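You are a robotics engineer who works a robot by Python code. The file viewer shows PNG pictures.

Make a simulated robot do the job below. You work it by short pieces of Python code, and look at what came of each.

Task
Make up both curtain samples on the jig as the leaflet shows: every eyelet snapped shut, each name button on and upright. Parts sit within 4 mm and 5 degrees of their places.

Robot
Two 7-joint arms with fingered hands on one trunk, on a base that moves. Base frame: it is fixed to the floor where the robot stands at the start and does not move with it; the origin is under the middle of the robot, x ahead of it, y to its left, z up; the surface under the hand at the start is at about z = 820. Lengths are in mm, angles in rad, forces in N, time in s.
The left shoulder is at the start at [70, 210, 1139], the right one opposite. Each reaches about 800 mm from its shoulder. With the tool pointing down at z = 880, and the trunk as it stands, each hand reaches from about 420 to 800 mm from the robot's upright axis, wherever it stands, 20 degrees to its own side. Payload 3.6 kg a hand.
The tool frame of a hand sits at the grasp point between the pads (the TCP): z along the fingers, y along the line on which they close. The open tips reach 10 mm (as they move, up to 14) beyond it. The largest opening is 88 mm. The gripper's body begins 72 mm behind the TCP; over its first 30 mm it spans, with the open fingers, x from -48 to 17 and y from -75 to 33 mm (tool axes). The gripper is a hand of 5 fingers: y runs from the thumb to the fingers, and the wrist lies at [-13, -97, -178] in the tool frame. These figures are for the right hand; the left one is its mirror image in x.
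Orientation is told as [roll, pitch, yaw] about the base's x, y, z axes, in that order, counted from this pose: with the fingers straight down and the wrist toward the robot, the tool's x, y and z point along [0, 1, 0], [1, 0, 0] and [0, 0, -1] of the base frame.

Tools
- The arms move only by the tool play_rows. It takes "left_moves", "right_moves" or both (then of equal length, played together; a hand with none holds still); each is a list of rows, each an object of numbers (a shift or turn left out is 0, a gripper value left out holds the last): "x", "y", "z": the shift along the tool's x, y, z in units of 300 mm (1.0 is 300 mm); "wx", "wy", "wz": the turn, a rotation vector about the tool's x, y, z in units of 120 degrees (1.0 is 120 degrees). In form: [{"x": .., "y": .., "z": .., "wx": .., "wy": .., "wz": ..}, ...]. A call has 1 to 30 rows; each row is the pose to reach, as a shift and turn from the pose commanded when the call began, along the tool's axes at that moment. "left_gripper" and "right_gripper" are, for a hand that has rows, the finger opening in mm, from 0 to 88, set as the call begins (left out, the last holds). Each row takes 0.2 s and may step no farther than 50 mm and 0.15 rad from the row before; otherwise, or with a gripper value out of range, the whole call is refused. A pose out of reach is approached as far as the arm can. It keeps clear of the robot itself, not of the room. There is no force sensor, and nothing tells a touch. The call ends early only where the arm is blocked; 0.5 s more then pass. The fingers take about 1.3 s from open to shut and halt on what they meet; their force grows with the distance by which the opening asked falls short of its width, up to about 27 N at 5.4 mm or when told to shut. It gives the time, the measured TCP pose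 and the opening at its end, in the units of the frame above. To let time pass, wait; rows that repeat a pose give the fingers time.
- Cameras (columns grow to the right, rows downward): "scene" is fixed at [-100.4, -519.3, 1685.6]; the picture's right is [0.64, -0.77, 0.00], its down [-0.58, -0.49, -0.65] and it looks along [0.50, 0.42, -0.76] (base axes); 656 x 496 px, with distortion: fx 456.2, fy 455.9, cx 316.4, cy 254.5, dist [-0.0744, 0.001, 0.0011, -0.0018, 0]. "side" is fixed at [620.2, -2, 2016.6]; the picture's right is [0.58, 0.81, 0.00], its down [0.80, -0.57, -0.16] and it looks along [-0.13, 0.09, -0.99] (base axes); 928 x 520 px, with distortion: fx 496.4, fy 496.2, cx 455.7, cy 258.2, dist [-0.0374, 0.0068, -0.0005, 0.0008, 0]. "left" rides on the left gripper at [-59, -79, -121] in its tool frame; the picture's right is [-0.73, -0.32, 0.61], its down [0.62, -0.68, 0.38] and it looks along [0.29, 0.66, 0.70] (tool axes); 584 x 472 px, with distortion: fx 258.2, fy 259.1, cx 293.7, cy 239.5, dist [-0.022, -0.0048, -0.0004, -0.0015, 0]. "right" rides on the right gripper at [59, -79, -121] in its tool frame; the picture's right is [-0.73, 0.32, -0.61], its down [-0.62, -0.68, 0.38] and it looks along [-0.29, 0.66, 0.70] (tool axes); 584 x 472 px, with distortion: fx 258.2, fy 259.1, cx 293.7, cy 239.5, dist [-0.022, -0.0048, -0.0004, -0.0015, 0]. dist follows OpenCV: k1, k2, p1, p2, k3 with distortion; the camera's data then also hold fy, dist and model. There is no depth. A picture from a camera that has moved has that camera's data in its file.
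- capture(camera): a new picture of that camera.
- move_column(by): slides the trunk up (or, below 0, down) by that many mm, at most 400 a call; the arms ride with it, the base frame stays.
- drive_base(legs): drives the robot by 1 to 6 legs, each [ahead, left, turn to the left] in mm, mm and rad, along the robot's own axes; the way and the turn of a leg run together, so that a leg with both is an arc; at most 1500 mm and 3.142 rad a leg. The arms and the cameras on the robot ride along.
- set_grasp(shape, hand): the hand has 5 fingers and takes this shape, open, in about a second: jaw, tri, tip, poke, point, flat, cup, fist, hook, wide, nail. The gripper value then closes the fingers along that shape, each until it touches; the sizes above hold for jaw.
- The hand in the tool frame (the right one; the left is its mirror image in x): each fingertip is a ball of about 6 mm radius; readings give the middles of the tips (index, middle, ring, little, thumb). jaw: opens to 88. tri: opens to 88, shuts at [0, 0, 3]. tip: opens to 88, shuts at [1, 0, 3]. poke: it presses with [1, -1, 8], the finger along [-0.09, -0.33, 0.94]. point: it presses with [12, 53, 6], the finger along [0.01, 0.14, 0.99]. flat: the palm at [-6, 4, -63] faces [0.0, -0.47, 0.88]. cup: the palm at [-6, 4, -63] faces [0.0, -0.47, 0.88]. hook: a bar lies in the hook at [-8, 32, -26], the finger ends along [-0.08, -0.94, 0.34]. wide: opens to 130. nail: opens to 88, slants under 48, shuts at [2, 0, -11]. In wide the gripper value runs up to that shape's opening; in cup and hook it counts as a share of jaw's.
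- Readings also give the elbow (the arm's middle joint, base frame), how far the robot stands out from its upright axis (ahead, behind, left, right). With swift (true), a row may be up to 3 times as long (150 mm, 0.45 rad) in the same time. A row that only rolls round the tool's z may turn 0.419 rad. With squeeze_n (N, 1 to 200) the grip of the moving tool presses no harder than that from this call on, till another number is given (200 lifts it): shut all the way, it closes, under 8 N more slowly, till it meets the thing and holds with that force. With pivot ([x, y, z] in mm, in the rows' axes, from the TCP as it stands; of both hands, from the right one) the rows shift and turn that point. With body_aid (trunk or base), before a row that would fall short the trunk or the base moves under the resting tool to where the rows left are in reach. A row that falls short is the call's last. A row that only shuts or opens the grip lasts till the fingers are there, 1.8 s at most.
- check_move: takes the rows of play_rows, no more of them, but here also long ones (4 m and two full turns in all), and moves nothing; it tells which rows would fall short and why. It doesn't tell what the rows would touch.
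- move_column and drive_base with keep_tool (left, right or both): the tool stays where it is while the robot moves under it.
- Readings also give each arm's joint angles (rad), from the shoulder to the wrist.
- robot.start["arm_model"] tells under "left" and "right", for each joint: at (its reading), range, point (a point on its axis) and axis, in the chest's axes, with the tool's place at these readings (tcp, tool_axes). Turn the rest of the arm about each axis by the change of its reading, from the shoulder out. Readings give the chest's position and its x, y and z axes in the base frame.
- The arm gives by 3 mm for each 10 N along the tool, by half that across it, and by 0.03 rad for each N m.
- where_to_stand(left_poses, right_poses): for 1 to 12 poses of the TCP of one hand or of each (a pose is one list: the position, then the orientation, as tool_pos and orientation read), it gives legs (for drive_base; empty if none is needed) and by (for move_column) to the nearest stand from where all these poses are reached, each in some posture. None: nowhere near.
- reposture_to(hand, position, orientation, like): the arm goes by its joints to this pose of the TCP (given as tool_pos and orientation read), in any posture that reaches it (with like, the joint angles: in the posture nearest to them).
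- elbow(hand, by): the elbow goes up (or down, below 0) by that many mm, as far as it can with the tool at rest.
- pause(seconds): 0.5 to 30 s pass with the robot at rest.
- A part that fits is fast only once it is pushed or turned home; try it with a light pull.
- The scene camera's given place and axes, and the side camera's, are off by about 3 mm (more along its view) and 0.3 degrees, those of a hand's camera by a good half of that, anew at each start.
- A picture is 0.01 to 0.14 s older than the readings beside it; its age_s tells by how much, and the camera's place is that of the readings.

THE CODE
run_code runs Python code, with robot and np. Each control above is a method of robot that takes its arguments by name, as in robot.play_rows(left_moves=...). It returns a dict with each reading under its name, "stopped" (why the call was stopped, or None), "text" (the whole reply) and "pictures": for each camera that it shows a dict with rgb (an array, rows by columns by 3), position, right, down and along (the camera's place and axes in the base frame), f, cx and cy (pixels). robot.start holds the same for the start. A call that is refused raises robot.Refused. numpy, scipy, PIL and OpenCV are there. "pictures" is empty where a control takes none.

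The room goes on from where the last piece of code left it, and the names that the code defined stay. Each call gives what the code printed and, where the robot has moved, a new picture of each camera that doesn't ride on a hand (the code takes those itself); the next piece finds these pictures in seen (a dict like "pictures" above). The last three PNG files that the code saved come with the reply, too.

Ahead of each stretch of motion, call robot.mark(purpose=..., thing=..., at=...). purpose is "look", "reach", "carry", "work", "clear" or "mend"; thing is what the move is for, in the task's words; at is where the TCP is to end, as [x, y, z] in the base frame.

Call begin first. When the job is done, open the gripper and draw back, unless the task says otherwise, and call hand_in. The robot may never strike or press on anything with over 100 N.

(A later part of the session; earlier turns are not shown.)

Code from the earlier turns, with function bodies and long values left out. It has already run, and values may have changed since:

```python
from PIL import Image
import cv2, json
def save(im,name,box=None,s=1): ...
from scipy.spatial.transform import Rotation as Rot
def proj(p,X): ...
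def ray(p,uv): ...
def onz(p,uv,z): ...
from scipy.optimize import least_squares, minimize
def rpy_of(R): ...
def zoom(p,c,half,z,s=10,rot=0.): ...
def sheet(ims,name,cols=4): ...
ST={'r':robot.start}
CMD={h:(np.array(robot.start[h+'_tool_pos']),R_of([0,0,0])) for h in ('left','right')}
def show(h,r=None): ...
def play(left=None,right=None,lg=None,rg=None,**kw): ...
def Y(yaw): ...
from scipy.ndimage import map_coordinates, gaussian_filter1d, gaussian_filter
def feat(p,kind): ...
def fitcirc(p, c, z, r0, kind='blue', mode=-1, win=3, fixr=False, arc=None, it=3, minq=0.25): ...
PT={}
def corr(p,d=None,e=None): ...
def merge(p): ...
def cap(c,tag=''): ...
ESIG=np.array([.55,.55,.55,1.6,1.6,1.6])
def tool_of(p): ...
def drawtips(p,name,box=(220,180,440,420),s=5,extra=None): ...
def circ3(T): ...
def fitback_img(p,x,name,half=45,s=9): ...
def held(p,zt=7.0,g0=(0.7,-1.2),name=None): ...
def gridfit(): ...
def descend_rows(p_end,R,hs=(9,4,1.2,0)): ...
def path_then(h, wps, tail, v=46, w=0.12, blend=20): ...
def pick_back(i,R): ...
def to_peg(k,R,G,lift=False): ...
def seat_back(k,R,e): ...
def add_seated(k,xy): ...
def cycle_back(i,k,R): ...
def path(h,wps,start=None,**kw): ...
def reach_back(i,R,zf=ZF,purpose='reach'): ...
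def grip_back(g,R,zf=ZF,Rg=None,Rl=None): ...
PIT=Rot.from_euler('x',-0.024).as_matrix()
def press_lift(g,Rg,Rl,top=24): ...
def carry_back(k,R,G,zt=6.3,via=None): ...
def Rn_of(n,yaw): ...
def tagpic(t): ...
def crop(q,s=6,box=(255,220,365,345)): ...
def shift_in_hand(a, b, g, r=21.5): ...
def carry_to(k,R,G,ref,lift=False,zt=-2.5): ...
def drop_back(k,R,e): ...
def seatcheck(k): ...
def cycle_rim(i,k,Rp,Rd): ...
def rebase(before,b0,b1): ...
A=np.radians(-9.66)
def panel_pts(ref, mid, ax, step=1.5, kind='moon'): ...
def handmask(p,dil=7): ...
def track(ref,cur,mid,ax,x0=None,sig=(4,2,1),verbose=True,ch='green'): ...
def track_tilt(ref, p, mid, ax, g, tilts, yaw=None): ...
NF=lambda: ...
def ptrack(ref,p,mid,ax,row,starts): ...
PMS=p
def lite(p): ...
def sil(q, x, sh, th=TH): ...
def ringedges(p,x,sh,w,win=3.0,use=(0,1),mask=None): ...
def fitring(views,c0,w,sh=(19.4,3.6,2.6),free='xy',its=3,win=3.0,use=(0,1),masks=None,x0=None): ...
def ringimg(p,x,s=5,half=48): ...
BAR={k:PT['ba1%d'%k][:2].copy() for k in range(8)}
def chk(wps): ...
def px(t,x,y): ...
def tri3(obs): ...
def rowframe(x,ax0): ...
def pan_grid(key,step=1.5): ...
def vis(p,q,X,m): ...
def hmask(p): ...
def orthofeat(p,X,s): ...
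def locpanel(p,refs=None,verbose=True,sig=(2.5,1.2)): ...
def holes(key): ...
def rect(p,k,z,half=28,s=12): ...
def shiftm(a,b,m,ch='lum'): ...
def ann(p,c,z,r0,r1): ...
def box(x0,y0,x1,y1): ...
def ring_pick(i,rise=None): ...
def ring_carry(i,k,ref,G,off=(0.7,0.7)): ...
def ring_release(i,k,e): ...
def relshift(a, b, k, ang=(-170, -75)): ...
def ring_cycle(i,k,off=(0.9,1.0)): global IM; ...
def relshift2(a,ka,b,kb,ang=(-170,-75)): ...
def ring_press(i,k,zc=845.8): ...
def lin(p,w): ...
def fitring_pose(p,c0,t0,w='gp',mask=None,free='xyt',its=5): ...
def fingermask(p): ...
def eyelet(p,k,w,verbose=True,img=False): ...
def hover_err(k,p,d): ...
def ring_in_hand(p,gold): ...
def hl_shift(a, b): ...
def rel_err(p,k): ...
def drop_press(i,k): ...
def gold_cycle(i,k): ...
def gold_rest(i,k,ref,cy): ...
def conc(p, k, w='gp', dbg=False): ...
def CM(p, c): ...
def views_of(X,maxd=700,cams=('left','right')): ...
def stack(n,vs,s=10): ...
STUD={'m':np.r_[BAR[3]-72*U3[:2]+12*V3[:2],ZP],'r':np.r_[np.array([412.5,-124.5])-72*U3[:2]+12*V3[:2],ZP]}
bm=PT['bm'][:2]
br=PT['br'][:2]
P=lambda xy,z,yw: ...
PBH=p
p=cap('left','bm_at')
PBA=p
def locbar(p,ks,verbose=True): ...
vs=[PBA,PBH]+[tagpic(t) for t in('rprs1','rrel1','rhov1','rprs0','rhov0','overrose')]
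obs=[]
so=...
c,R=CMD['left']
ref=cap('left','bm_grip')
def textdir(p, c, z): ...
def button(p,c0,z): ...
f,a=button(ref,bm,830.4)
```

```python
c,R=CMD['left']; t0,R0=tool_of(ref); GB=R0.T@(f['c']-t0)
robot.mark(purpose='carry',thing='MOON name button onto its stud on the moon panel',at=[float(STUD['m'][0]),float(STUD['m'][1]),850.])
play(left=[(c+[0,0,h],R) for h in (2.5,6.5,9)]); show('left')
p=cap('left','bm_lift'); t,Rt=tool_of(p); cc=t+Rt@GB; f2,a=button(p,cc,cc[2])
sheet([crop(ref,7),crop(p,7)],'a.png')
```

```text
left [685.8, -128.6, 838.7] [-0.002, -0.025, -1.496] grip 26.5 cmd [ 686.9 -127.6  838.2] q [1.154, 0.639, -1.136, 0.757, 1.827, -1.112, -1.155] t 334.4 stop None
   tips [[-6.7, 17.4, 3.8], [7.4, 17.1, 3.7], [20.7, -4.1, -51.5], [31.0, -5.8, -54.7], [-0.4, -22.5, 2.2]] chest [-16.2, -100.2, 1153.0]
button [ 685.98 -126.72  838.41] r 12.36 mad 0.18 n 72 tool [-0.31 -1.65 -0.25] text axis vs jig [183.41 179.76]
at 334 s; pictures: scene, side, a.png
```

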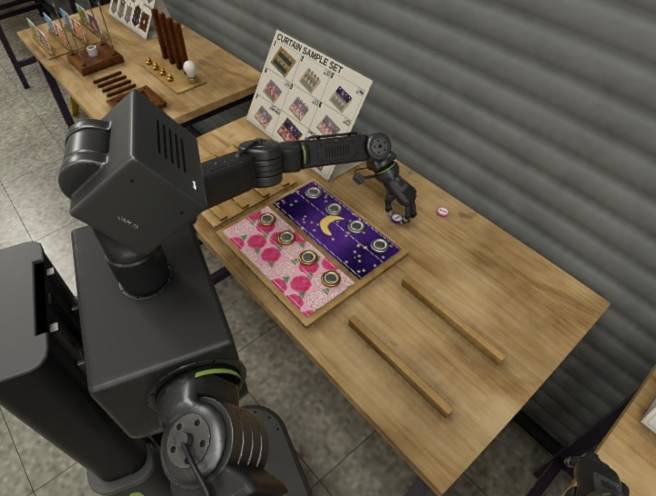

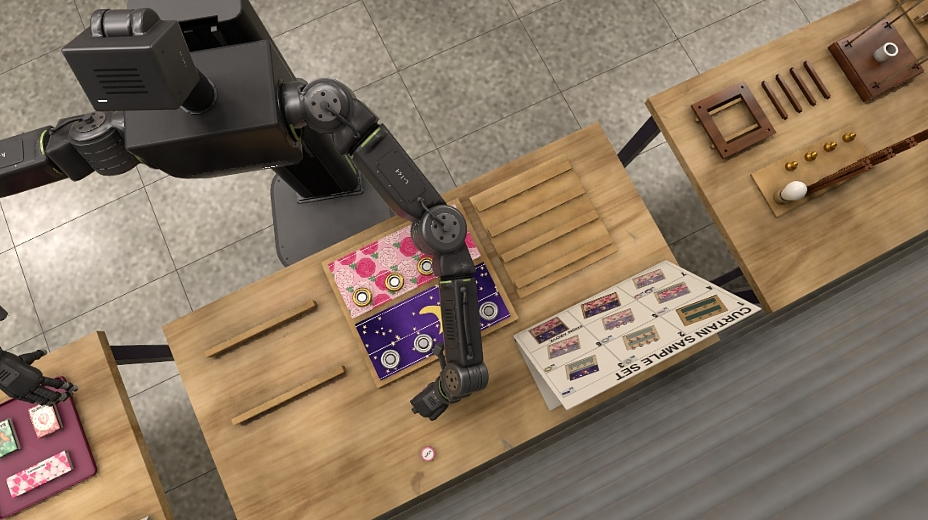

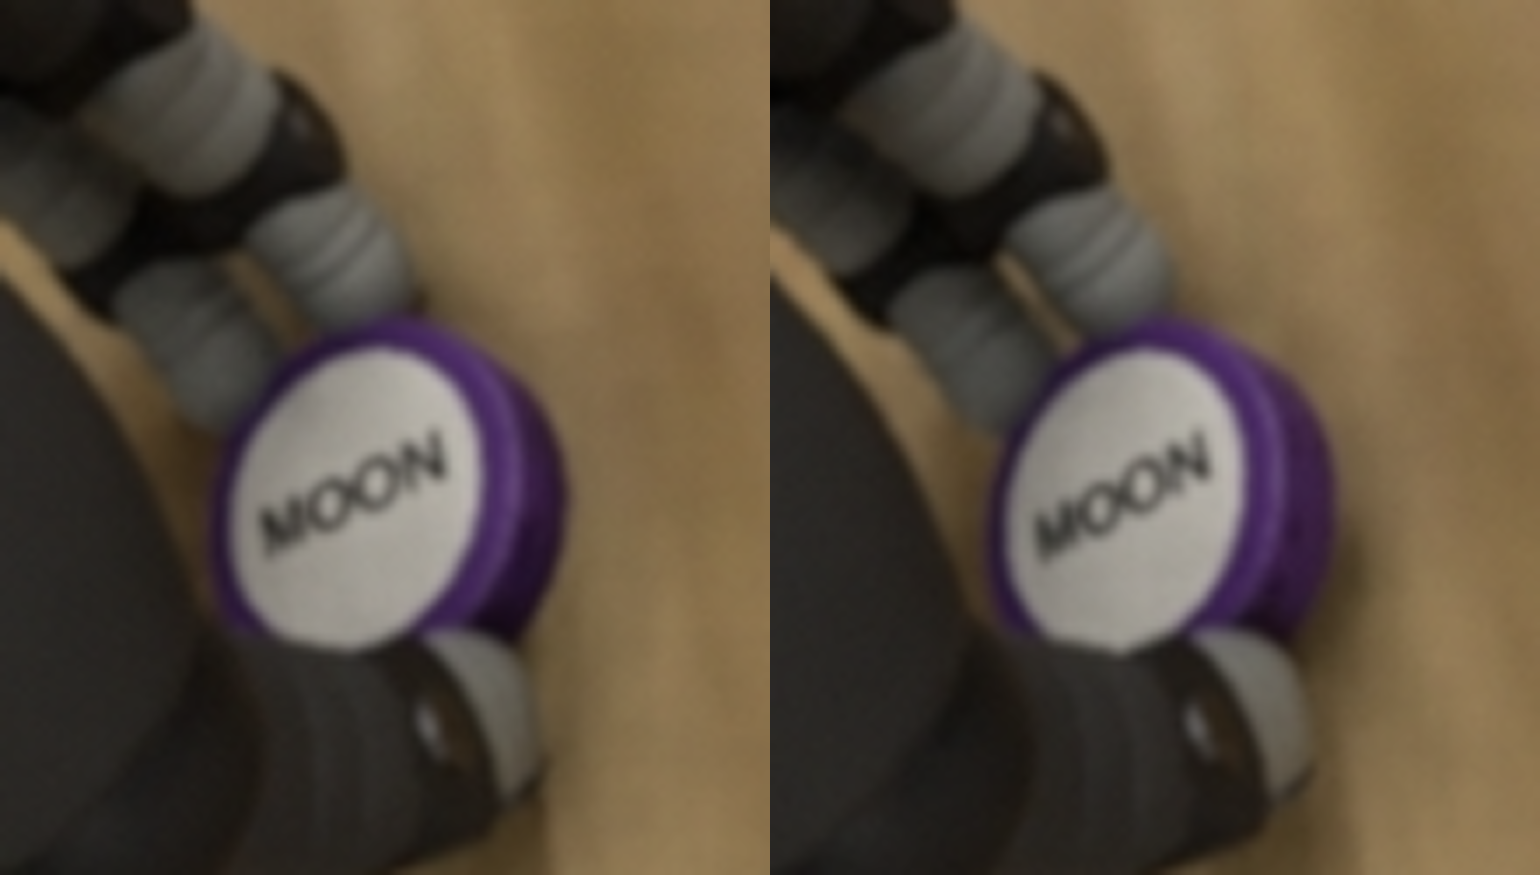

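```python
def face(p,c0,zfree=False,r=12.66):
    # white face as a tilted circle of known radius; the height along the view is held unless zfree
    q=corr(p); f=fitcirc(q,c0,c0[2],12.6,kind='green',mode=-1,win=3.5); uv=proj(q,np.c_[f['Q'],np.full(len(f['Q']),c0[2])])
    t,Rt=tool_of(p); th=p['tips'][4]; keep=np.ones(len(uv),bool)
    if p['cam']=='left': keep=~((uv[:,1]>309.5)&(np.abs(p['tips'][4][1])<25)&(np.linalg.norm(c0-t)<8))
    D=np.array([ray(q,u) for u in uv[keep]]); D=D[:,-1] if D.ndim==3 else D
    def fun(x):
        c=np.r_[x[:2],x[4] if zfree else c0[2]]; n=Rot.from_rotvec([x[2],x[3],0]).apply([0,0,1]); s=((c-q['position'])@n)/(D@n); P=q['position']+D*s[:,None]
        return np.linalg.norm(P-c,axis=1)-r
    so=least_squares(fun,np.r_[f['c'][:2],0,0,c0[2]][:5 if zfree else 4],loss='cauchy',f_scale=0.1,x_scale=[1,1,.05,.05,1][:5 if zfree else 4]); x=so.x
    c=np.r_[x[:2],x[4] if zfree else c0[2]]; n=Rot.from_rotvec([x[2],x[3],0]).apply([0,0,1])
    return c,n,np.median(np.abs(so.fun))
def faceangle(p,c,n):
    # lettering axis in the tilted face, as a base-frame heading (deg, mod 180)
    q=corr(p); Rn=Rot.align_vectors([n],[[0,0,1]])[0].as_matrix(); g=np.arange(-11,11.01,0.1); X,Yy=np.meshgrid(g,g,indexing='ij'); m=np.hypot(X,Yy)<10.8
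    uv=proj(q,c+np.stack([X[m],Yy[m],0*X[m]],1)@Rn.T); v=map_coordinates(feat(p,'lum'),[uv[:,1],uv[:,0]],order=3); x,y=X[m],Yy[m]
    Bm=np.c_[x*0+1,x,y,x*x,x*y,y*y]; k=v>np.percentile(v,35)
    for it in range(3): bg=Bm@np.linalg.lstsq(Bm[k],v[k],rcond=None)[0]; k=v>0.95*bg
    w=np.clip((bg-v)/bg-0.06,0,None); best=[]
    ths=np.radians(np.arange(0,180,0.2))
    for a in ths:
        u=-x*np.sin(a)+y*np.cos(a); i=(u+11.2)/0.1; i0=np.floor(i).astype(int); fr=i-i0
        h=np.bincount(i0,w*(1-fr),230)+np.bincount(i0+1,w*fr,230); best.append((np.diff(gaussian_filter1d(h,4))**2).sum())
    return np.degrees(ths[np.argmax(gaussian_filter1d(np.array(best),3,mode='wrap'))])
p2=cap('left','bm_lift2')
for q in (PBH,PBA,ref,p,p2):
    t,Rt=tool_of(q); c0=np.r_[bm,830.4] if q in (PBH,PBA) and False else (np.r_[bm,830.4] if q is PBH or q is PBA else t+Rt@GB)
    for zf in (False,True):
        c_,n_,m_=face(q,c0,zf); print(q['tag'],zf,'tool',Rt.T@(c_-t),'normal in tool',Rt.T@n_,'mad %.3f'%m_,'text %.1f'%((faceangle(q,c_,n_)-np.degrees(A))%180))
```

```text
bm_hov False tool [-0.83 -0.3  18.83] normal in tool [-0.01  0.02 -1.  ] mad 0.053 text 0.7
bm_hov True tool [-0.97 -0.5  18.48] normal in tool [-0.01  0.02 -1.  ] mad 0.038 text 0.7
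bm_at False tool [-0.07 -0.56 -0.39] normal in tool [-0.    0.02 -1.  ] mad 0.045 text 0.3
bm_at True tool [ 0.25 -0.12  0.29] normal in tool [-0.01  0.01 -1.  ] mad 0.049 text 0.5
bm_grip False tool [-0.33 -1.52 -0.24] normal in tool [-0.02  0.02 -1.  ] mad 0.057 text 1.1
bm_grip True tool [-0.28 -1.43 -0.11] normal in tool [-0.02  0.01 -1.  ] mad 0.060 text 1.3
bm_lift False tool [-0.16 -1.74 -0.25] normal in tool [ 0.06  0.03 -1.  ] mad 0.051 text 1.5
bm_lift True tool [-0.15 -1.72 -0.22] normal in tool [ 0.06  0.03 -1.  ] mad 0.052 text 1.5
bm_lift2 False tool [-0.15 -1.73 -0.25] normal in tool [ 0.06  0.03 -1.  ] mad 0.043 text 1.5
bm_lift2 True tool [-0.07 -1.6  -0.05] normal in tool [ 0.06  0.02 -1.  ] mad 0.045 text 1.5
at 334 s; pictures: none, as the robot has not moved
```

```python
def button_target(p,cg,stud,ztop,text_now,off):
    # tool pose that puts the held button level, upright and over the stud; text_now = reading direction (deg) from the jig's U axis
    t,Rt=tool_of(p); c_,n_,m_=cg; Rl=Rot.align_vectors([[0,0,1]],[n_])[0].as_matrix()
    turn=np.radians((270-text_now+180)%360-180); Rw=Rot.from_rotvec([0,0,turn]).as_matrix()@Rl
    return np.r_[stud[:2]+off,ztop]-Rw@(c_-t),Rw@CMD['left'][1],turn
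t,Rt=tool_of(p2); cg=face(p2,t+Rt@GB); GB2=Rt.T@(cg[0]-t)
hv,Rb,turn=button_target(p2,cg,STUD['m'],856.3,181.5,np.array([0.9,0.9])); print(hv,rpy_of(Rb),np.degrees(turn))
c,R=CMD['left']
ps=path('left',[(np.r_[c[:2],867],R),(np.r_[hv[:2],867],Rb),(hv+[0,0,3],Rb)],v=40,w=0.135,blend=12)+[(hv,Rb)]
r=chk(ps); print(len(ps),r)
if 'every' in r:
    play(left=ps); show('left')
    p=cap('left','bm_over'); locpanel(p); t,Rt=tool_of(p); c_,n_,m_=face(p,t+Rt@GB2); bot=c_-8*n_
    print('top',c_,'in tool',Rt.T@(c_-t),'n',n_,m_,'bottom - stud',bot-STUD['m'],'text',(faceangle(p,c_,n_)-np.degrees(A))%180)
    drawtips(p,'a.png',box=(230,200,400,380),s=6,extra=[(STUD['m']+[0,0,4],3),(STUD['m'],16)])
```

```text
[ 502.58 -125.54  856.11] [ 0.06 -0.03  0.04] 88.5
15 every row is in reach
left [502.0, -127.8, 856.3] [0.055, -0.022, 0.044] grip 26.4 cmd [ 502.6 -125.5  856.1] q [1.754, 0.735, -2.222, 2.112, 0.778, -1.379, 2.087] t 338.1 stop None
   tips [[-6.7, 17.4, 3.8], [7.4, 17.1, 3.7], [20.7, -4.1, -51.5], [31.0, -5.8, -54.7], [-0.4, -22.5, 2.2]] chest [-18.5, -100.0, 1155.5]
panloc n 1761 cc 0.87 e [-0.17 -0.56 -0.37 -0.31 -0.79  2.49] tool [ 500.98 -127.81  856.46] off [-1.6  -2.27  0.35]
top [ 499.04 -128.41  856.66] in tool [-0.5  -1.95 -0.27] n [0.   0.01 1.  ] 0.03370854069930296 bottom - stud [-0.94 -1.79  6.96] text 89.86
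at 338 s; pictures: scene, side, a.png
```

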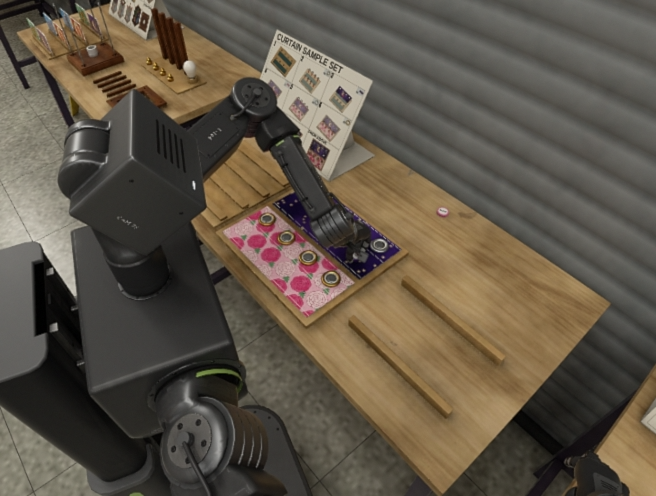

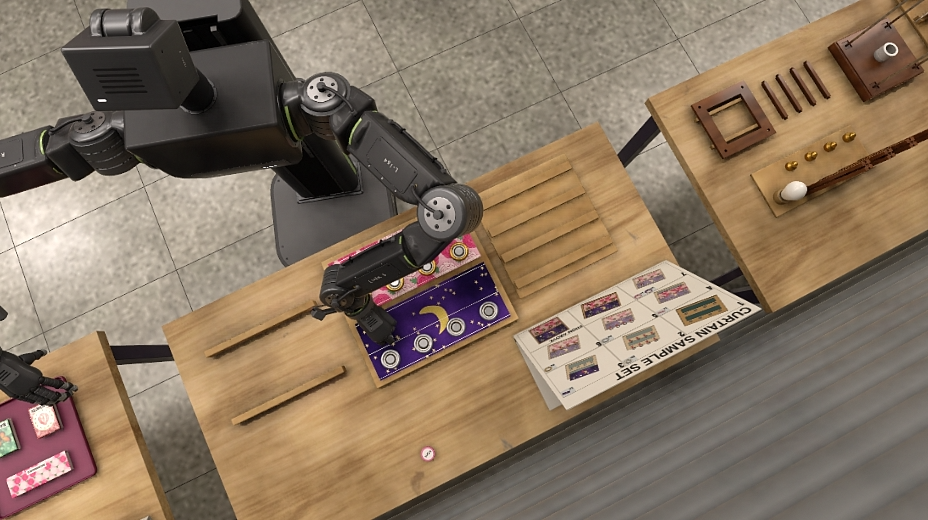

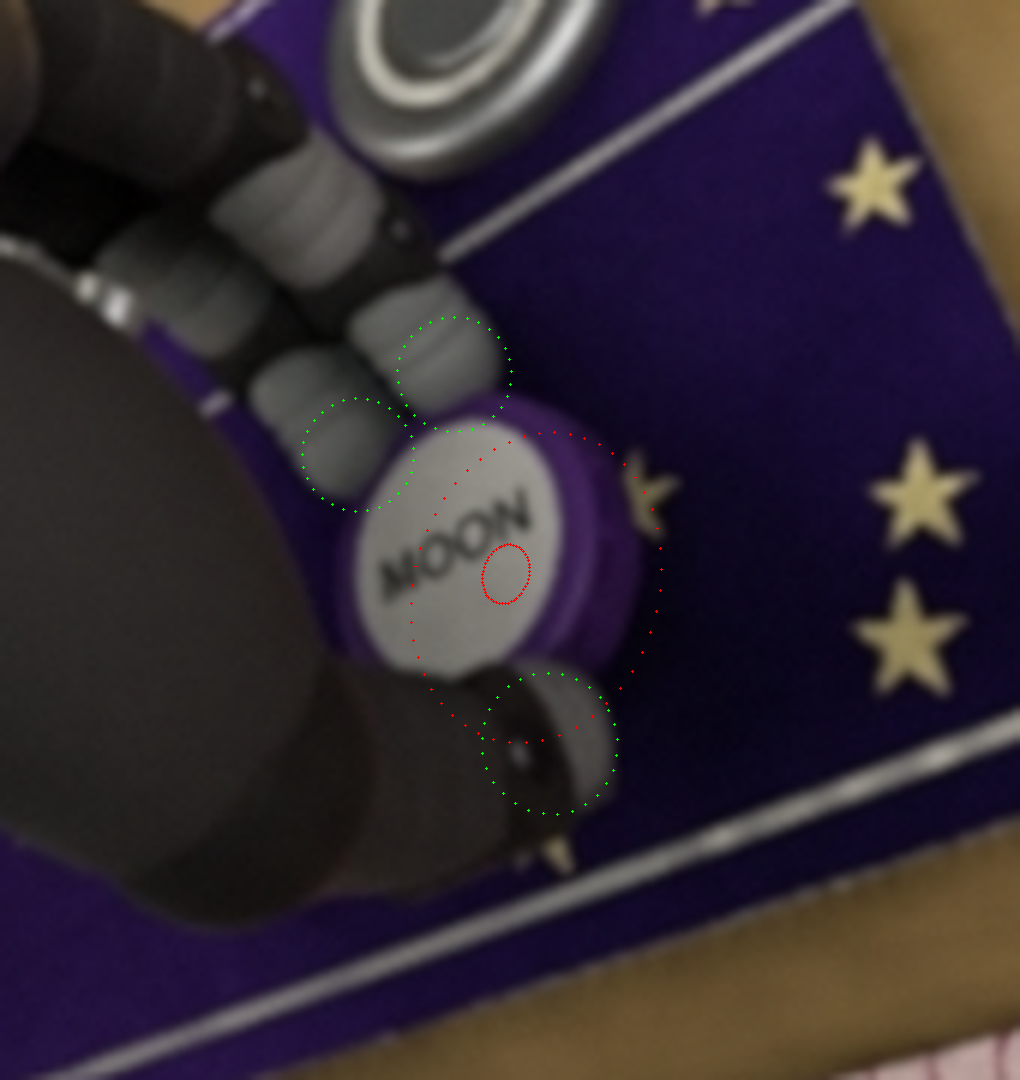

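```python
RM=[tagpic('rprs2'),tagpic('pr3_0'),tagpic('rprs1')]
def bcheck(p,refs,stud,g,dz=0.):
    locpanel(p,refs=refs); t,Rt=tool_of(p); c_,n_,m_=face(p,t+Rt@(g+[0,0,dz])); bot=c_-8*n_; a=(faceangle(p,c_,n_)-np.degrees(A))%180
    print('top',c_,'in tool',Rt.T@(c_-t),'n',n_,'mad %.2f'%m_,'bottom - stud',bot-stud,'text %.1f'%a); return bot-stud,n_,a
e,n_,a=bcheck(p,RM,STUD['m'],GB2,0.4)
c,R=CMD['left']
if np.abs(e[:2]).max()<3.5:
    play(left=[(c-np.r_[0.6*e[:2],0.4],R),(c-np.r_[0.95*e[:2],1.6],R)])
    p=cap('left','bm_over2'); e,n_,a=bcheck(p,RM,STUD['m'],GB2,0.4)
```

```text
panloc n 1159 cc 0.70 e [-0.93 -0.61 -0.17  0.17 -0.56 -1.92] tool [ 500.21 -127.86  856.65] off [-2.37 -2.32  0.55]
top [ 498.59 -128.22  856.45] in tool [-0.31 -1.64  0.14] n [0. 0. 1.] mad 0.03 bottom - stud [-1.38 -1.54  6.75] text 89.9
panloc n 1196 cc 0.72 e [-0.91  0.11 -0.3  -1.7  -0.97 -2.73] tool [ 501.27 -125.4   854.91] off [-2.62 -1.33  0.4 ]
top [ 499.63 -125.79  854.71] in tool [-0.33 -1.66  0.14] n [0. 0. 1.] mad 0.04 bottom - stud [-0.34  0.88  5.01] text 89.9
at 339 s; pictures: scene, side
```

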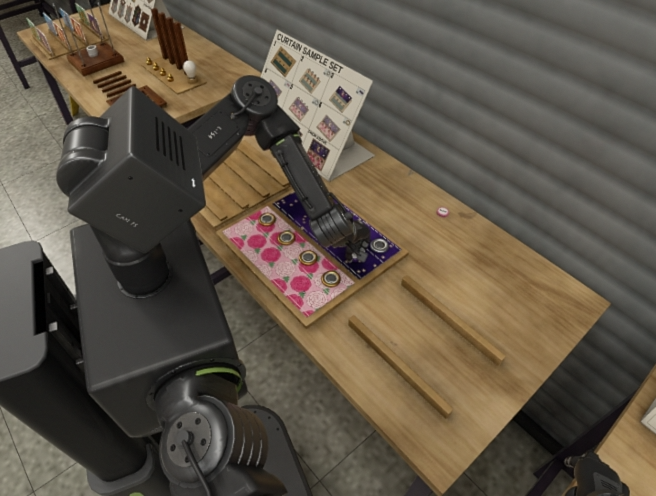

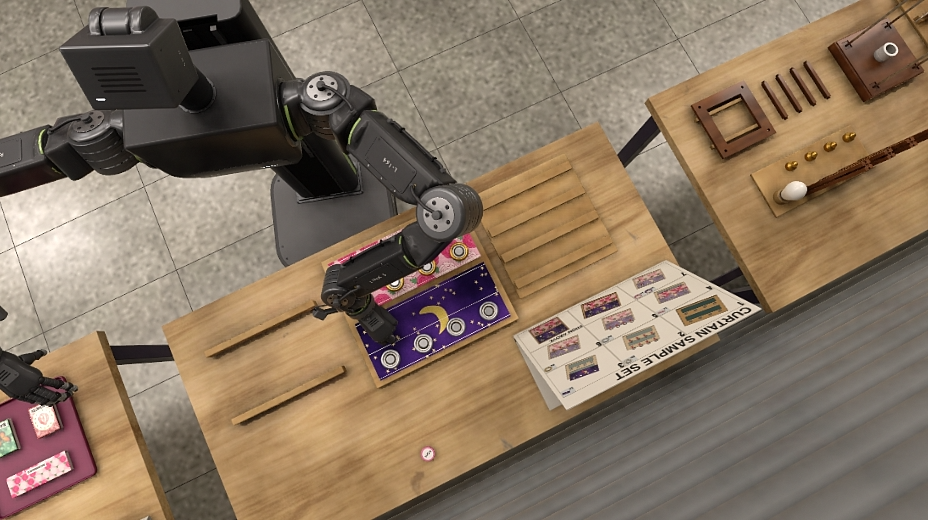

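```python
c,R=CMD['left']
play(left=[(c+[0.2*f,-0.6*f,-h],R) for f,h in ((1,1.2),(1,3.2),(1,4.6),(1,5.1))]); show('left')
p=cap('left','bm_down'); e,n_,a=bcheck(p,RM,STUD['m'],GB2,0.4); t,Rt=tool_of(p)
c2,n2,m2=face(p,t+Rt@GB2,True); print('free z',c2,Rt.T@(c2-t),n2)
sheet([crop(tagpic('bm_over2'),7),crop(p,7)],'a.png')
```

```text
left [502.0, -126.0, 850.6] [0.059, -0.022, 0.043] grip 26.4 cmd [ 504.1 -124.7  849.4] q [1.752, 0.723, -2.257, 2.098, 0.764, -1.353, 2.108] t 339.7 stop None
   tips [[-6.7, 17.4, 3.8], [7.4, 17.1, 3.7], [20.7, -4.1, -51.5], [31.0, -5.8, -54.7], [-0.4, -22.5, 2.2]] chest [-18.8, -101.3, 1159.6]
panloc n 1032 cc 0.72 e [-0.11  0.17 -0.5  -1.57 -0.65 -2.54] tool [ 501.65 -125.93  850.32] off [-2.44 -1.26  0.91]
top [ 500.17 -126.34  850.12] in tool [-0.36 -1.5   0.14] n [ 0. -0.  1.] mad 0.05 bottom - stud [0.18 0.36 0.42] text 89.9
free z [ 500.15 -126.35  850.14] [-0.37 -1.52  0.12] [ 0. -0.  1.]
at 340 s; pictures: scene, side, a.png
```

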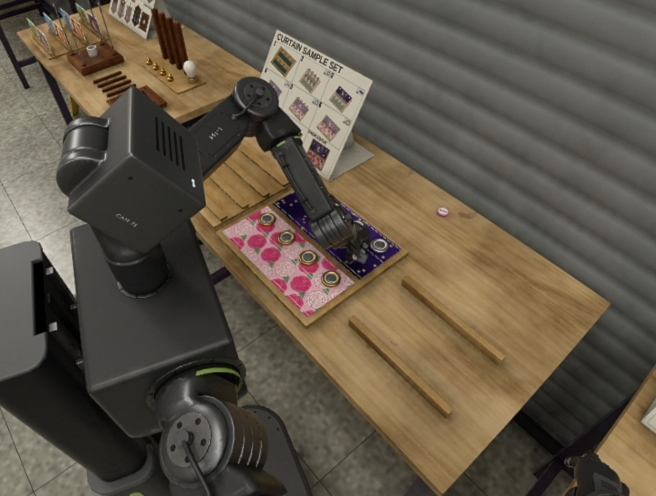

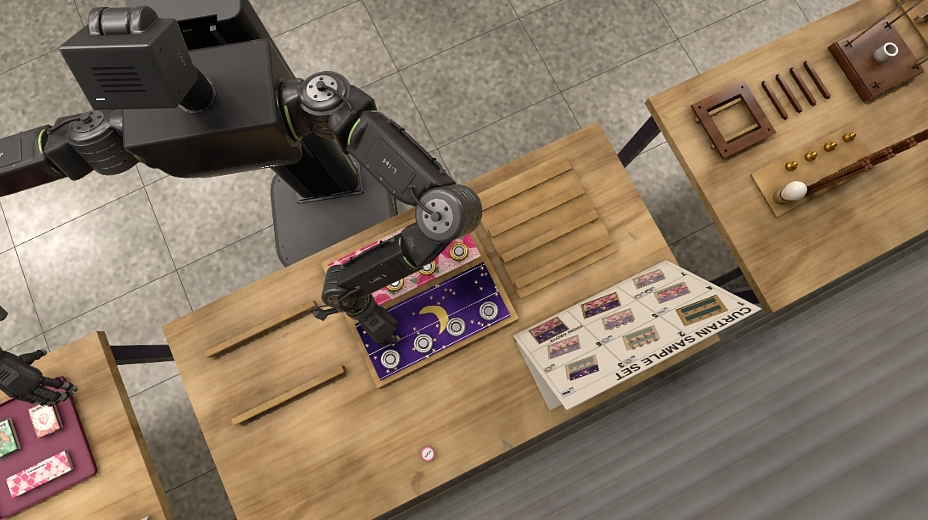

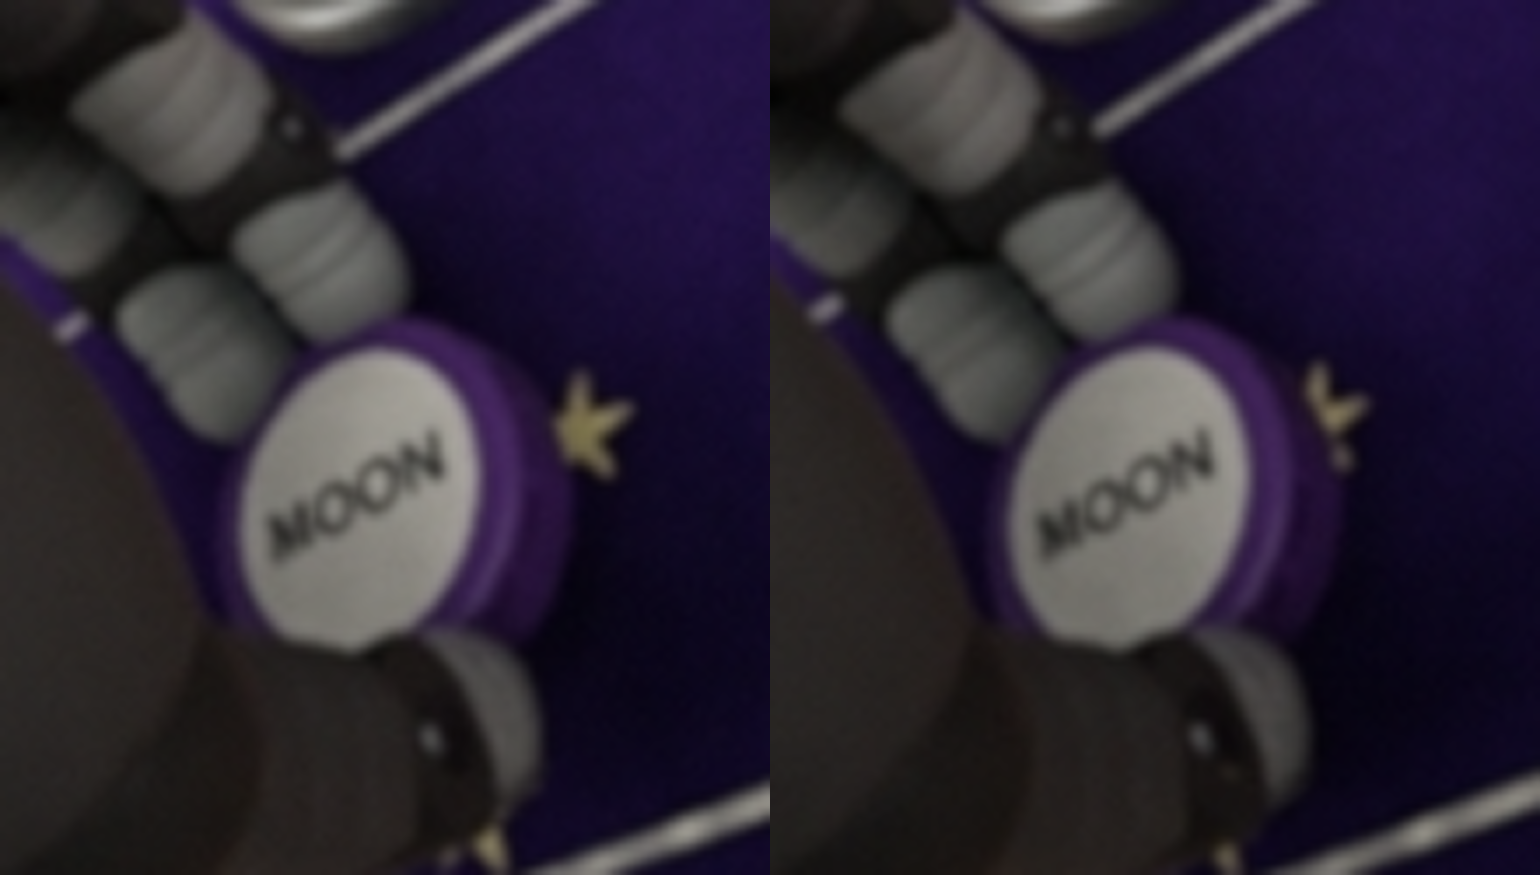

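```python
c,R=CMD['left']; Rl=Y(0.044)@PIT
xy=c[:2]+[-1.5,-0.4]
robot.mark(purpose='clear',thing='MOON name button',at=[float(xy[0]),float(xy[1]),862.])
play(left=[(c+[0,0,0.6],R),(c+[0,0,1.5],R),(np.r_[c[:2],856.5],R),(np.r_[xy,861],Rl),(np.r_[xy,862],Rl)],lg=42); show('left')
def bstate(p,refs,stud):
    locpanel(p,refs=refs); c_,n_,m_=face(p,stud+[0,0,8.0]); a=(faceangle(p,c_,n_)-np.degrees(A))%180; c2,n2,m2=face(p,stud+[0,0,8.0],True)
    print('button - stud',c_-stud,'n',n_,'mad %.2f'%m_,'text %.1f'%a,'| free height',c2-stud); return c_,n_,a
p=cap('left','bm_rel'); c_,n_,a=bstate(p,RM,STUD['m']); Image.fromarray(crop(p,7)).save('a.png')
```

```text
left [502.4, -125.8, 862.8] [-0.002, -0.025, 0.044] grip 43.1 cmd [ 502.6 -125.1  862. ] q [1.794, 0.768, -2.264, 2.145, 0.747, -1.323, 2.131] t 342.4 stop None
   tips [[-6.4, 25.6, 2.7], [6.6, 27.3, 3.4], [21.1, -5.5, -47.3], [30.0, -7.0, -52.3], [-0.4, -27.7, 1.7]] chest [-17.9, -101.1, 1156.0]
panloc n 1126 cc 0.74 e [-1.15 -0.49 -0.88 -1.57 -0.5  -2.84] tool [ 501.39 -125.86  861.78] off [-1.2  -0.78 -0.22]
button - stud [0.54 0.25 8.  ] n [-0.02 -0.    1.  ] mad 0.06 text 88.3 | free height [0.29 0.05 8.43]
at 342 s; pictures: scene, side, a.png
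```

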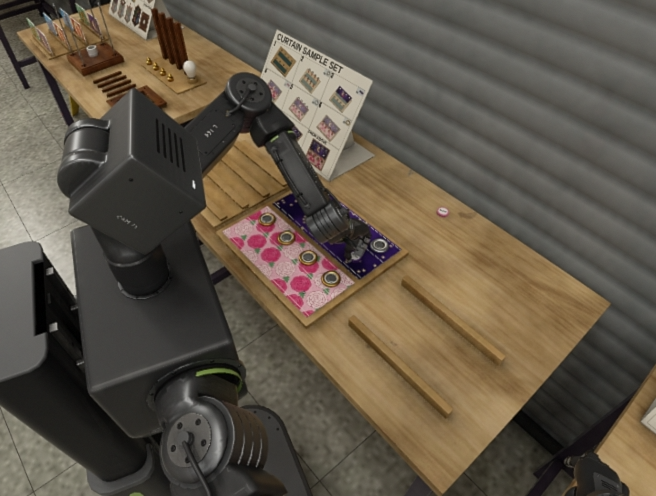

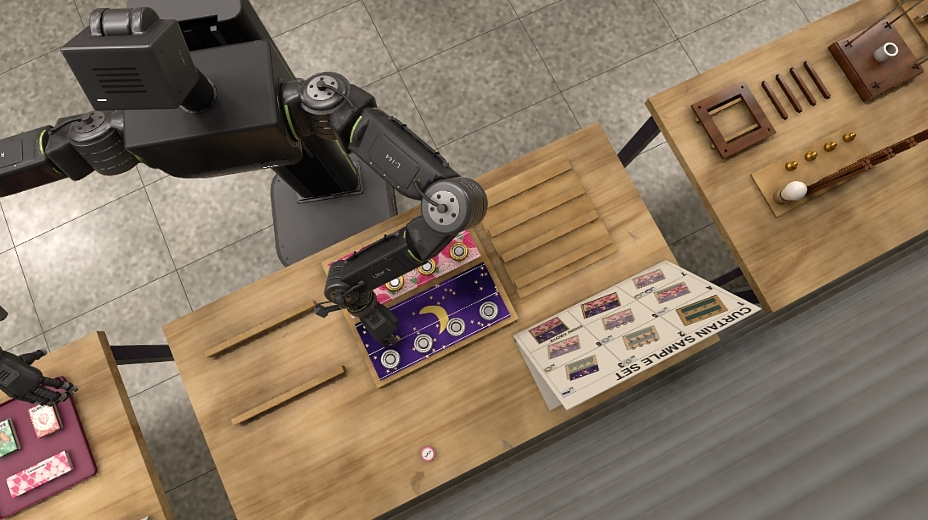

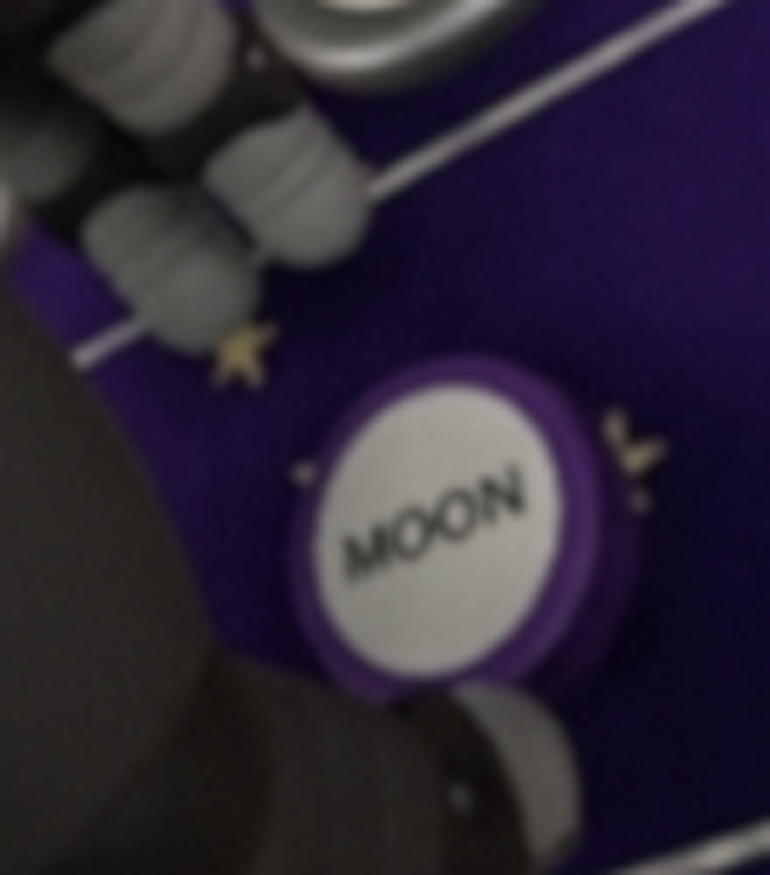

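```python
c,R=CMD['left']; xy=c[:2]+[-0.8,-0.4]; zc=848.2
robot.mark(purpose='work',thing='MOON name button: press it home on its stud',at=[float(xy[0]),float(xy[1]),857.])
play(left=[(np.r_[xy,z],R) for z in (862,861.5,860.5,859,856,852,849,zc,zc,zc,855,865,874,878)],lg=3,squeeze_n=30); show('left')
p=cap('left','bm_prs'); c_,n_,a=bstate(p,RM,STUD['m']); Image.fromarray(crop(p,7,(255,230,385,360))).save('a.png')
```

```text
left [500.4, -125.8, 876.4] [-0.002, -0.024, 0.044] grip 2.6 cmd [ 501.8 -125.5  878. ] q [1.85, 0.777, -2.26, 2.171, 0.796, -1.333, 2.114] t 347.2 stop None
   tips [[-7.7, 6.4, 3.9], [6.7, 6.5, 3.2], [20.5, -6.4, -45.9], [30.8, -6.8, -52.6], [-0.6, -7.7, 2.8]] chest [-18.1, -100.6, 1154.0]
panloc n 1560 cc 0.72 e [-0.58 -0.65 -0.4  -3.18  0.21 -4.39] tool [ 500.49 -126.57  876.7 ] off [-1.3  -1.09 -1.3 ]
button - stud [0.21 0.12 8.  ] n [-0.01 -0.02  1.  ] mad 0.04 text 93.7 | free height [ 0.   -0.04  8.39]
at 347 s; pictures: scene, side, a.png
```

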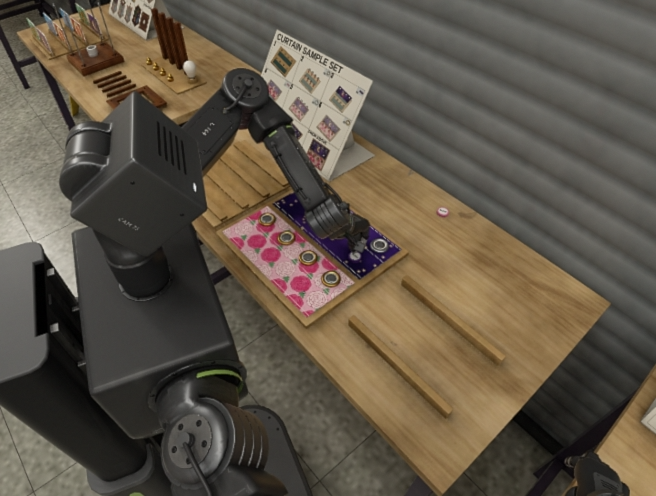

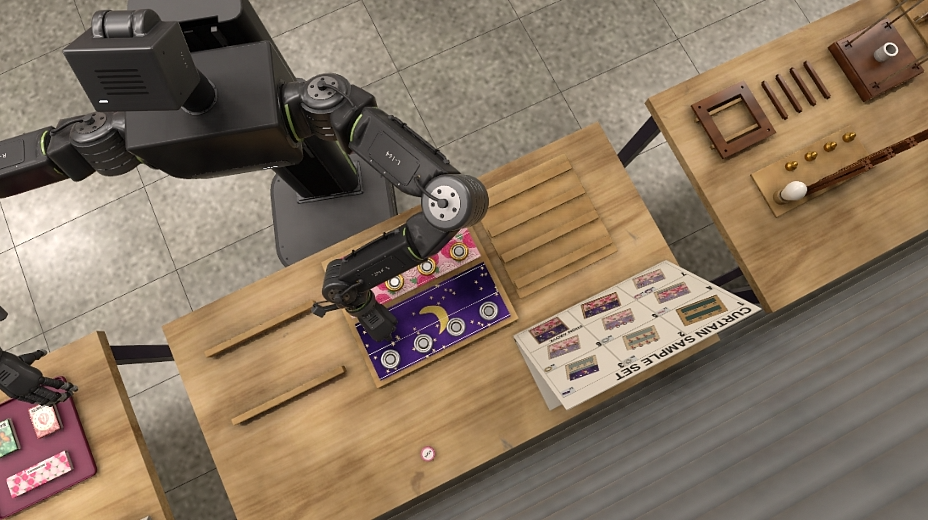

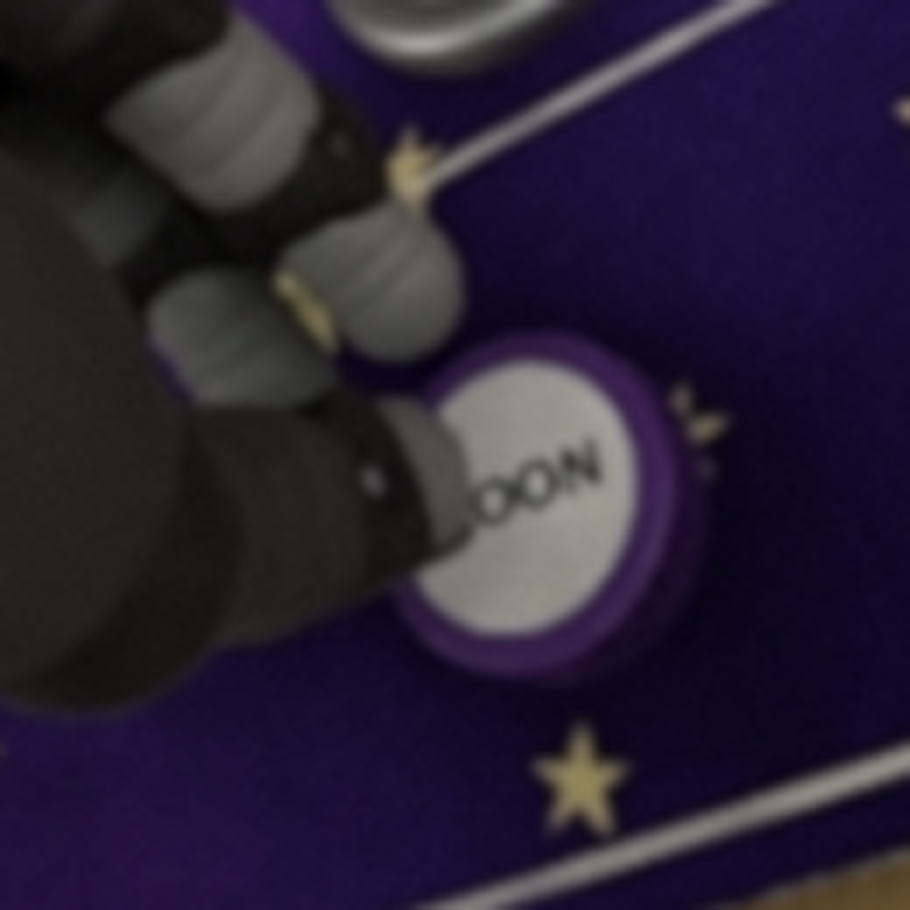

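```python
def rotdiff(a,ca,b,cb,mask):
    g=np.arange(-11,11.01,0.2); X,Yy=np.meshgrid(g,g,indexing='ij'); m=(np.hypot(X,Yy)<10.8)&mask(X,Yy); x,y=X[m],Yy[m]
    def sm(p,c,th,dx=0,dy=0):
        P=c+np.c_[x*np.cos(th)-y*np.sin(th)+dx,x*np.sin(th)+y*np.cos(th)+dy,0*x]; u=proj(lite(p),P); F=feat(p,'lum'); F=F-cv2.GaussianBlur(F,(0,0),3); return map_coordinates(F,[u[:,1],u[:,0]],order=3)
    va=sm(a,ca,0); so=minimize(lambda v:-np.corrcoef(va,sm(b,cb,np.radians(v[0]),v[1],v[2]))[0,1],[0,0,0],method='Nelder-Mead',options=dict(initial_simplex=[[0,0,0],[2,0,0],[0,.3,0],[0,0,.3]]))
    return so.x,-so.fun
pa=tagpic('bm_rel'); ca=face(pa,STUD['m']+[0,0,8.])[0]; cb=face(p,STUD['m']+[0,0,8.])[0]
print(rotdiff(pa,ca,p,cb,lambda X,Yy:(Yy<1.5)&(np.abs(X+0.17*-Yy*-1)<5)))
sheet([zoom(corr(pa),ca,18,ca[2],s=14,rot=A),zoom(corr(p),cb,18,cb[2],s=14,rot=A)],'a.png')
show('left'); print(ST['r']['robot x, y, heading'],ST['r']['stands out'])
```

```text
(array([ 0.04, -0.01, -0.03]), np.float64(0.9788514895613011))
left [500.4, -125.8, 876.4] [-0.002, -0.024, 0.044] grip 2.6 cmd [ 501.8 -125.5  878. ] q [1.85, 0.777, -2.26, 2.171, 0.796, -1.333, 2.114] t 347.2 stop None
   tips [[-7.7, 6.4, 3.9], [6.7, 6.5, 3.2], [20.5, -6.4, -45.9], [30.8, -6.8, -52.6], [-0.6, -7.7, 2.8]] chest [-18.1, -100.6, 1154.0]
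[-23.7, -102.9, -0.461] [539.0, 267.0, 483.0, 576.0]
at 347 s; pictures: a.png
```

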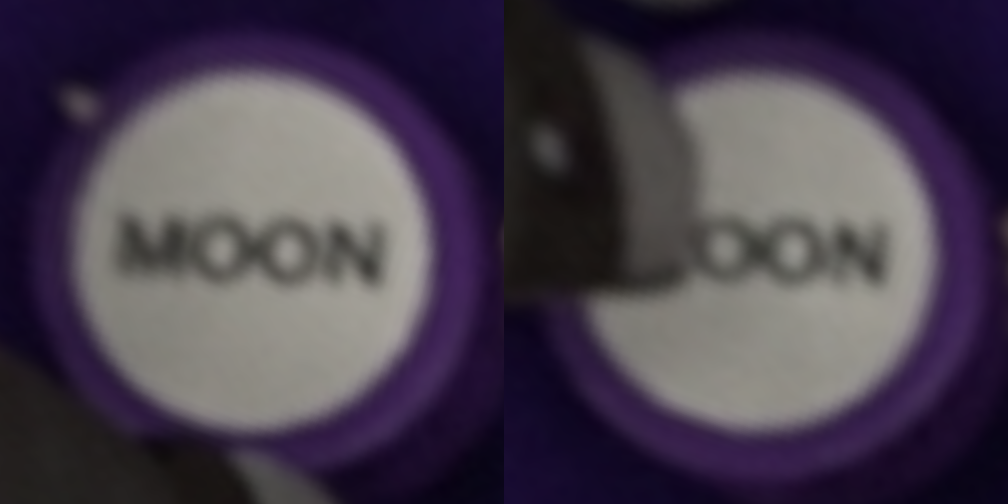

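```python
from PIL import ImageFont, ImageDraw
import glob
fonts=[f for f in glob.glob('/usr/share/fonts/**/*.ttf',recursive=True)]+glob.glob('/usr/**/site-packages/**/*.ttf',recursive=True); print(fonts[:10])
def textmask(word,width):
    try: ft=ImageFont.load_default(160)
    except Exception as e: ft=ImageFont.truetype(fonts[0],160)
    I=Image.new('L',(900,300),0); ImageDraw.Draw(I).text((20,20),word,font=ft,fill=255,stroke_width=2); I=I.crop(I.getbbox()); return np.array(I)/255.
TM={w:textmask(w,0) for w in('MOON','ROSE')}; print({w:t.shape for w,t in TM.items()})
p_now=cap('left','rose_far'); p_now['e']=p['e']+np.r_[p['tool'][0]-p_now['tool'][0],0,0,0]
def score(word,q,c,ang,W,Hh,dx,dy,sg):
    u0=np.round(proj(q,c)).astype(int); n=9; ss=5; g=(np.arange((2*n+1)*ss)+.5)/ss-n-.5; uu,vv=np.meshgrid(u0[0]+g,u0[1]+g)
    J=np.stack([proj(q,c+v)-proj(q,c) for v in(np.array([1.,0,0]),np.array([0,1.,0]))],1); P=(np.stack([uu,vv],-1)-proj(q,c)-[dx,dy])@np.linalg.inv(J).T
    a=P@[np.cos(ang),np.sin(ang)]; b=P@[-np.sin(ang),np.cos(ang)]; T=TM[word]
    tx=map_coordinates(cv2.GaussianBlur(T,(0,0),4),[(0.5-b/Hh)*T.shape[0],(a/W+0.5)*T.shape[1]],order=1); r=np.hypot(a,b)
    dn=lambda I:cv2.GaussianBlur(I.astype(np.float32),(0,0),sg*ss)[ss//2::ss,ss//2::ss]
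    return dn(tx),dn(r<12.7),dn(r<15.8),r[ss//2::ss,ss//2::ss]<12.5,u0,n
def hyp(word,name,vs,angs,W,Hh):
    tot=np.zeros(2)
    for q0 in vs:
        q=corr(q0); f=fitcirc(q,PT[name],830.4,12.7,kind='green',mode=-1,win=3,fixr=True)
        if f is None or f['n']<55: continue
        ql=lite(q0); out=[]
        for ang in angs:
            def fun(v):
                tx,fc,bd,m,u0,n=score(word,ql,f['c'],ang+v[2]*0.1,W*(1+0.1*v[4]),Hh,v[0],v[1],abs(v[3])+0.2); im=q0['rgb'][u0[1]-n:u0[1]+n+1,u0[0]-n:u0[0]+n+1,1].astype(float)
                Bm=np.c_[tx[m],fc[m],np.ones(m.sum())]; return Bm@np.linalg.lstsq(Bm,im[m],rcond=None)[0]-im[m]
            so=least_squares(fun,[0,0,0,0.6,0],diff_step=None,x_scale=1,max_nfev=15,jac='2-point',**{}) if False else minimize(lambda v:np.mean(fun(v)**2),[0,0,0,0.6,0],method='Nelder-Mead',options=dict(maxfev=140,initial_simplex=np.array([0,0,0,0.6,0])+np.r_[np.zeros((1,5)),0.25*np.eye(5)]))
            out.append(np.sqrt(so.fun))
        tot+=np.log(out); print('  ',q0['tag'],q0['cam'],np.round(out,2))
    print(word,'sum log rms',tot)
vm=[tagpic(t) for t in('rprs0','rhov0','seat0','leave','seat6')]
hyp('MOON','bm',vm,(A+np.pi,A),19.4,4.6)
vr=[q for d,q,u in views_of(PT['br'],440) if q['tag']!='overrose'][:12]
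hyp('ROSE','br',vr,(A+np.radians(290),A+np.radians(110)),19.4,5.3)
```

```text
[]
{'MOON': (119, 464), 'ROSE': (119, 388)}
   rprs0 left [5.64 5.85]
   rhov0 left [6.77 7.38]
   seat0 left [6.3  6.75]
   leave left [6.31 6.72]
   seat6 left [3.22 3.21]
MOON sum log rms [8.49 8.74]
   seat2 left [4.54 5.69]
   hov2 left [4.01 5.42]
   rhov2 left [4.91 6.76]
   rrel2 left [3.44 6.39]
   rprs2 left [4.52 5.74]
   bm_down left [3.47 5.34]
   seat1 left [2.77 5.18]
   hov1 left [2.81 4.55]
   bm_over2 left [3.22 5.64]
   bm_over left [3.44 5.38]
   rhov1 left [2.78 4.66]
   rrel1 left [2.94 5.35]
ROSE sum log rms [15.04 20.41]
at 347 s; pictures: none, as the robot has not moved
```

```python
c,R=CMD['left']; st=STUD['r'][:2]
def ok(w):
    t=chk(w); return 'OK' if 'every' in t else t[t.find('('):][:75]
for d in (30,45,60,80):
    dv=np.array([0.97,-0.24])*d
    for yp in (-0.1,-0.4,-0.7,-1.0,-1.4):
        Ra=Y(yp)@PIT; Rb=Y(yp-0.35)@PIT; pk=[(np.r_[br-dv,872],Ra),(np.r_[br-dv,826],Ra)]
        r0=ok(pk); res=[]
        if r0=='OK':
            for up_ in (0,60,120,180):
                res.append((up_,ok(pk+[(np.r_[br-dv,872],Ra),(np.r_[(br+st)/2-dv,872-up_],Y(yp-0.2)@PIT),(np.r_[st-dv,875-up_],Rb),(np.r_[st-dv,845-up_],Rb)])[:48]))
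        print(d,yp,r0,res)
```

```text
30 -0.1 OK [(0, '(row 5: joint 4 at its end (1 is at the shoulder'), (60, '(row 5: joint 4, 6 at its end (1 is at the shoul'), (120, '(row 5: joint 6 at its end (1 is at the shoulder'), (180, 'OK')]
30 -0.4 OK [(0, '(row 5: joint 4 at its end (1 is at the shoulder'), (60, '(row 5: joint 4 at its end (1 is at the shoulder'), (120, 'OK'), (180, 'OK')]
30 -0.7 (row 2: the arm is stretched; short by 26.0 mm and 0.0 rad; the last pose i []
30 -1.0 (row 1: the arm is stretched; short by 14.0 mm and 0.052 rad; no clear post []
30 -1.4 (row 1: the arm is stretched; short by 36.0 mm and 0.175 rad; no clear post []
45 -0.1 OK [(0, '(row 5: joint 4 at its end (1 is at the shoulder'), (60, '(row 5: joint 4, 6 at its end (1 is at the shoul'), (120, '(row 5: joint 3, 6 at its end (1 is at the shoul'), (180, 'OK')]
45 -0.4 OK [(0, '(row 5: joint 4 at its end (1 is at the shoulder'), (60, '(row 5: joint 4 at its end (1 is at the shoulder'), (120, 'OK'), (180, 'OK')]
45 -0.7 OK [(0, '(row 5: joint 4 at its end (1 is at the shoulder'), (60, '(row 5: joint 4 at its end (1 is at the shoulder'), (120, 'OK'), (180, 'OK')]
45 -1.0 (row 2: the arm is stretched; short by 45.0 mm and 0.0 rad; the last pose i []
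45 -1.4 (row 1: the arm is stretched; short by 24.0 mm and 0.14 rad; no clear postu []
60 -0.1 OK [(0, '(row 5: joint 4 at its end (1 is at the shoulder'), (60, '(row 5: joint 4, 6 at its end (1 is at the shoul'), (120, '(row 5: joint 3, 6 at its end (1 is at the shoul'), (180, 'OK')]
60 -0.4 OK [(0, '(row 5: joint 4 at its end (1 is at the shoulder'), (60, '(row 5: joint 4 at its end (1 is at the shoulder'), (120, 'OK'), (180, 'OK')]
60 -0.7 OK [(0, '(row 5: joint 4 at its end (1 is at the shoulder'), (60, '(row 5: joint 4 at its end (1 is at the shoulder'), (120, 'OK'), (180, 'OK')]
60 -1.0 OK [(0, '(row 5: joint 4 at its end (1 is at the shoulder'), (60, '(row 5: joint 4 at its end (1 is at the shoulder'), (120, 'OK'), (180, 'OK')]
60 -1.4 (row 1: the arm is stretched; short by 15.0 mm and 0.087 rad; no clear post []
80 -0.1 OK [(0, '(row 5: joint 4 at its end (1 is at the shoulder'), (60, '(row 5: joint 4, 6 at its end (1 is at the shoul'), (120, '(row 5: joint 3, 6 at its end (1 is at the shoul'), (180, 'OK')]
80 -0.4 OK [(0, '(row 5: joint 4 at its end (1 is at the shoulder'), (60, '(row 5: joint 4 at its end (1 is at the shoulder'), (120, 'OK'), (180, 'OK')]
80 -0.7 OK [(0, '(row 5: joint 4 at its end (1 is at the shoulder'), (60, '(row 5: joint 4 at its end (1 is at the shoulder'), (120, 'OK'), (180, 'OK')]
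80 -1.0 OK [(0, '(row 5: joint 4 at its end (1 is at the shoulder'), (60, '(row 5: joint 4 at its end (1 is at the shoulder'), (120, 'OK'), (180, 'OK')]
80 -1.4 (row 2: the arm is stretched; short by 40.0 mm and 0.017 rad; the last pose []
at 347 s; pictures: scene, side
```

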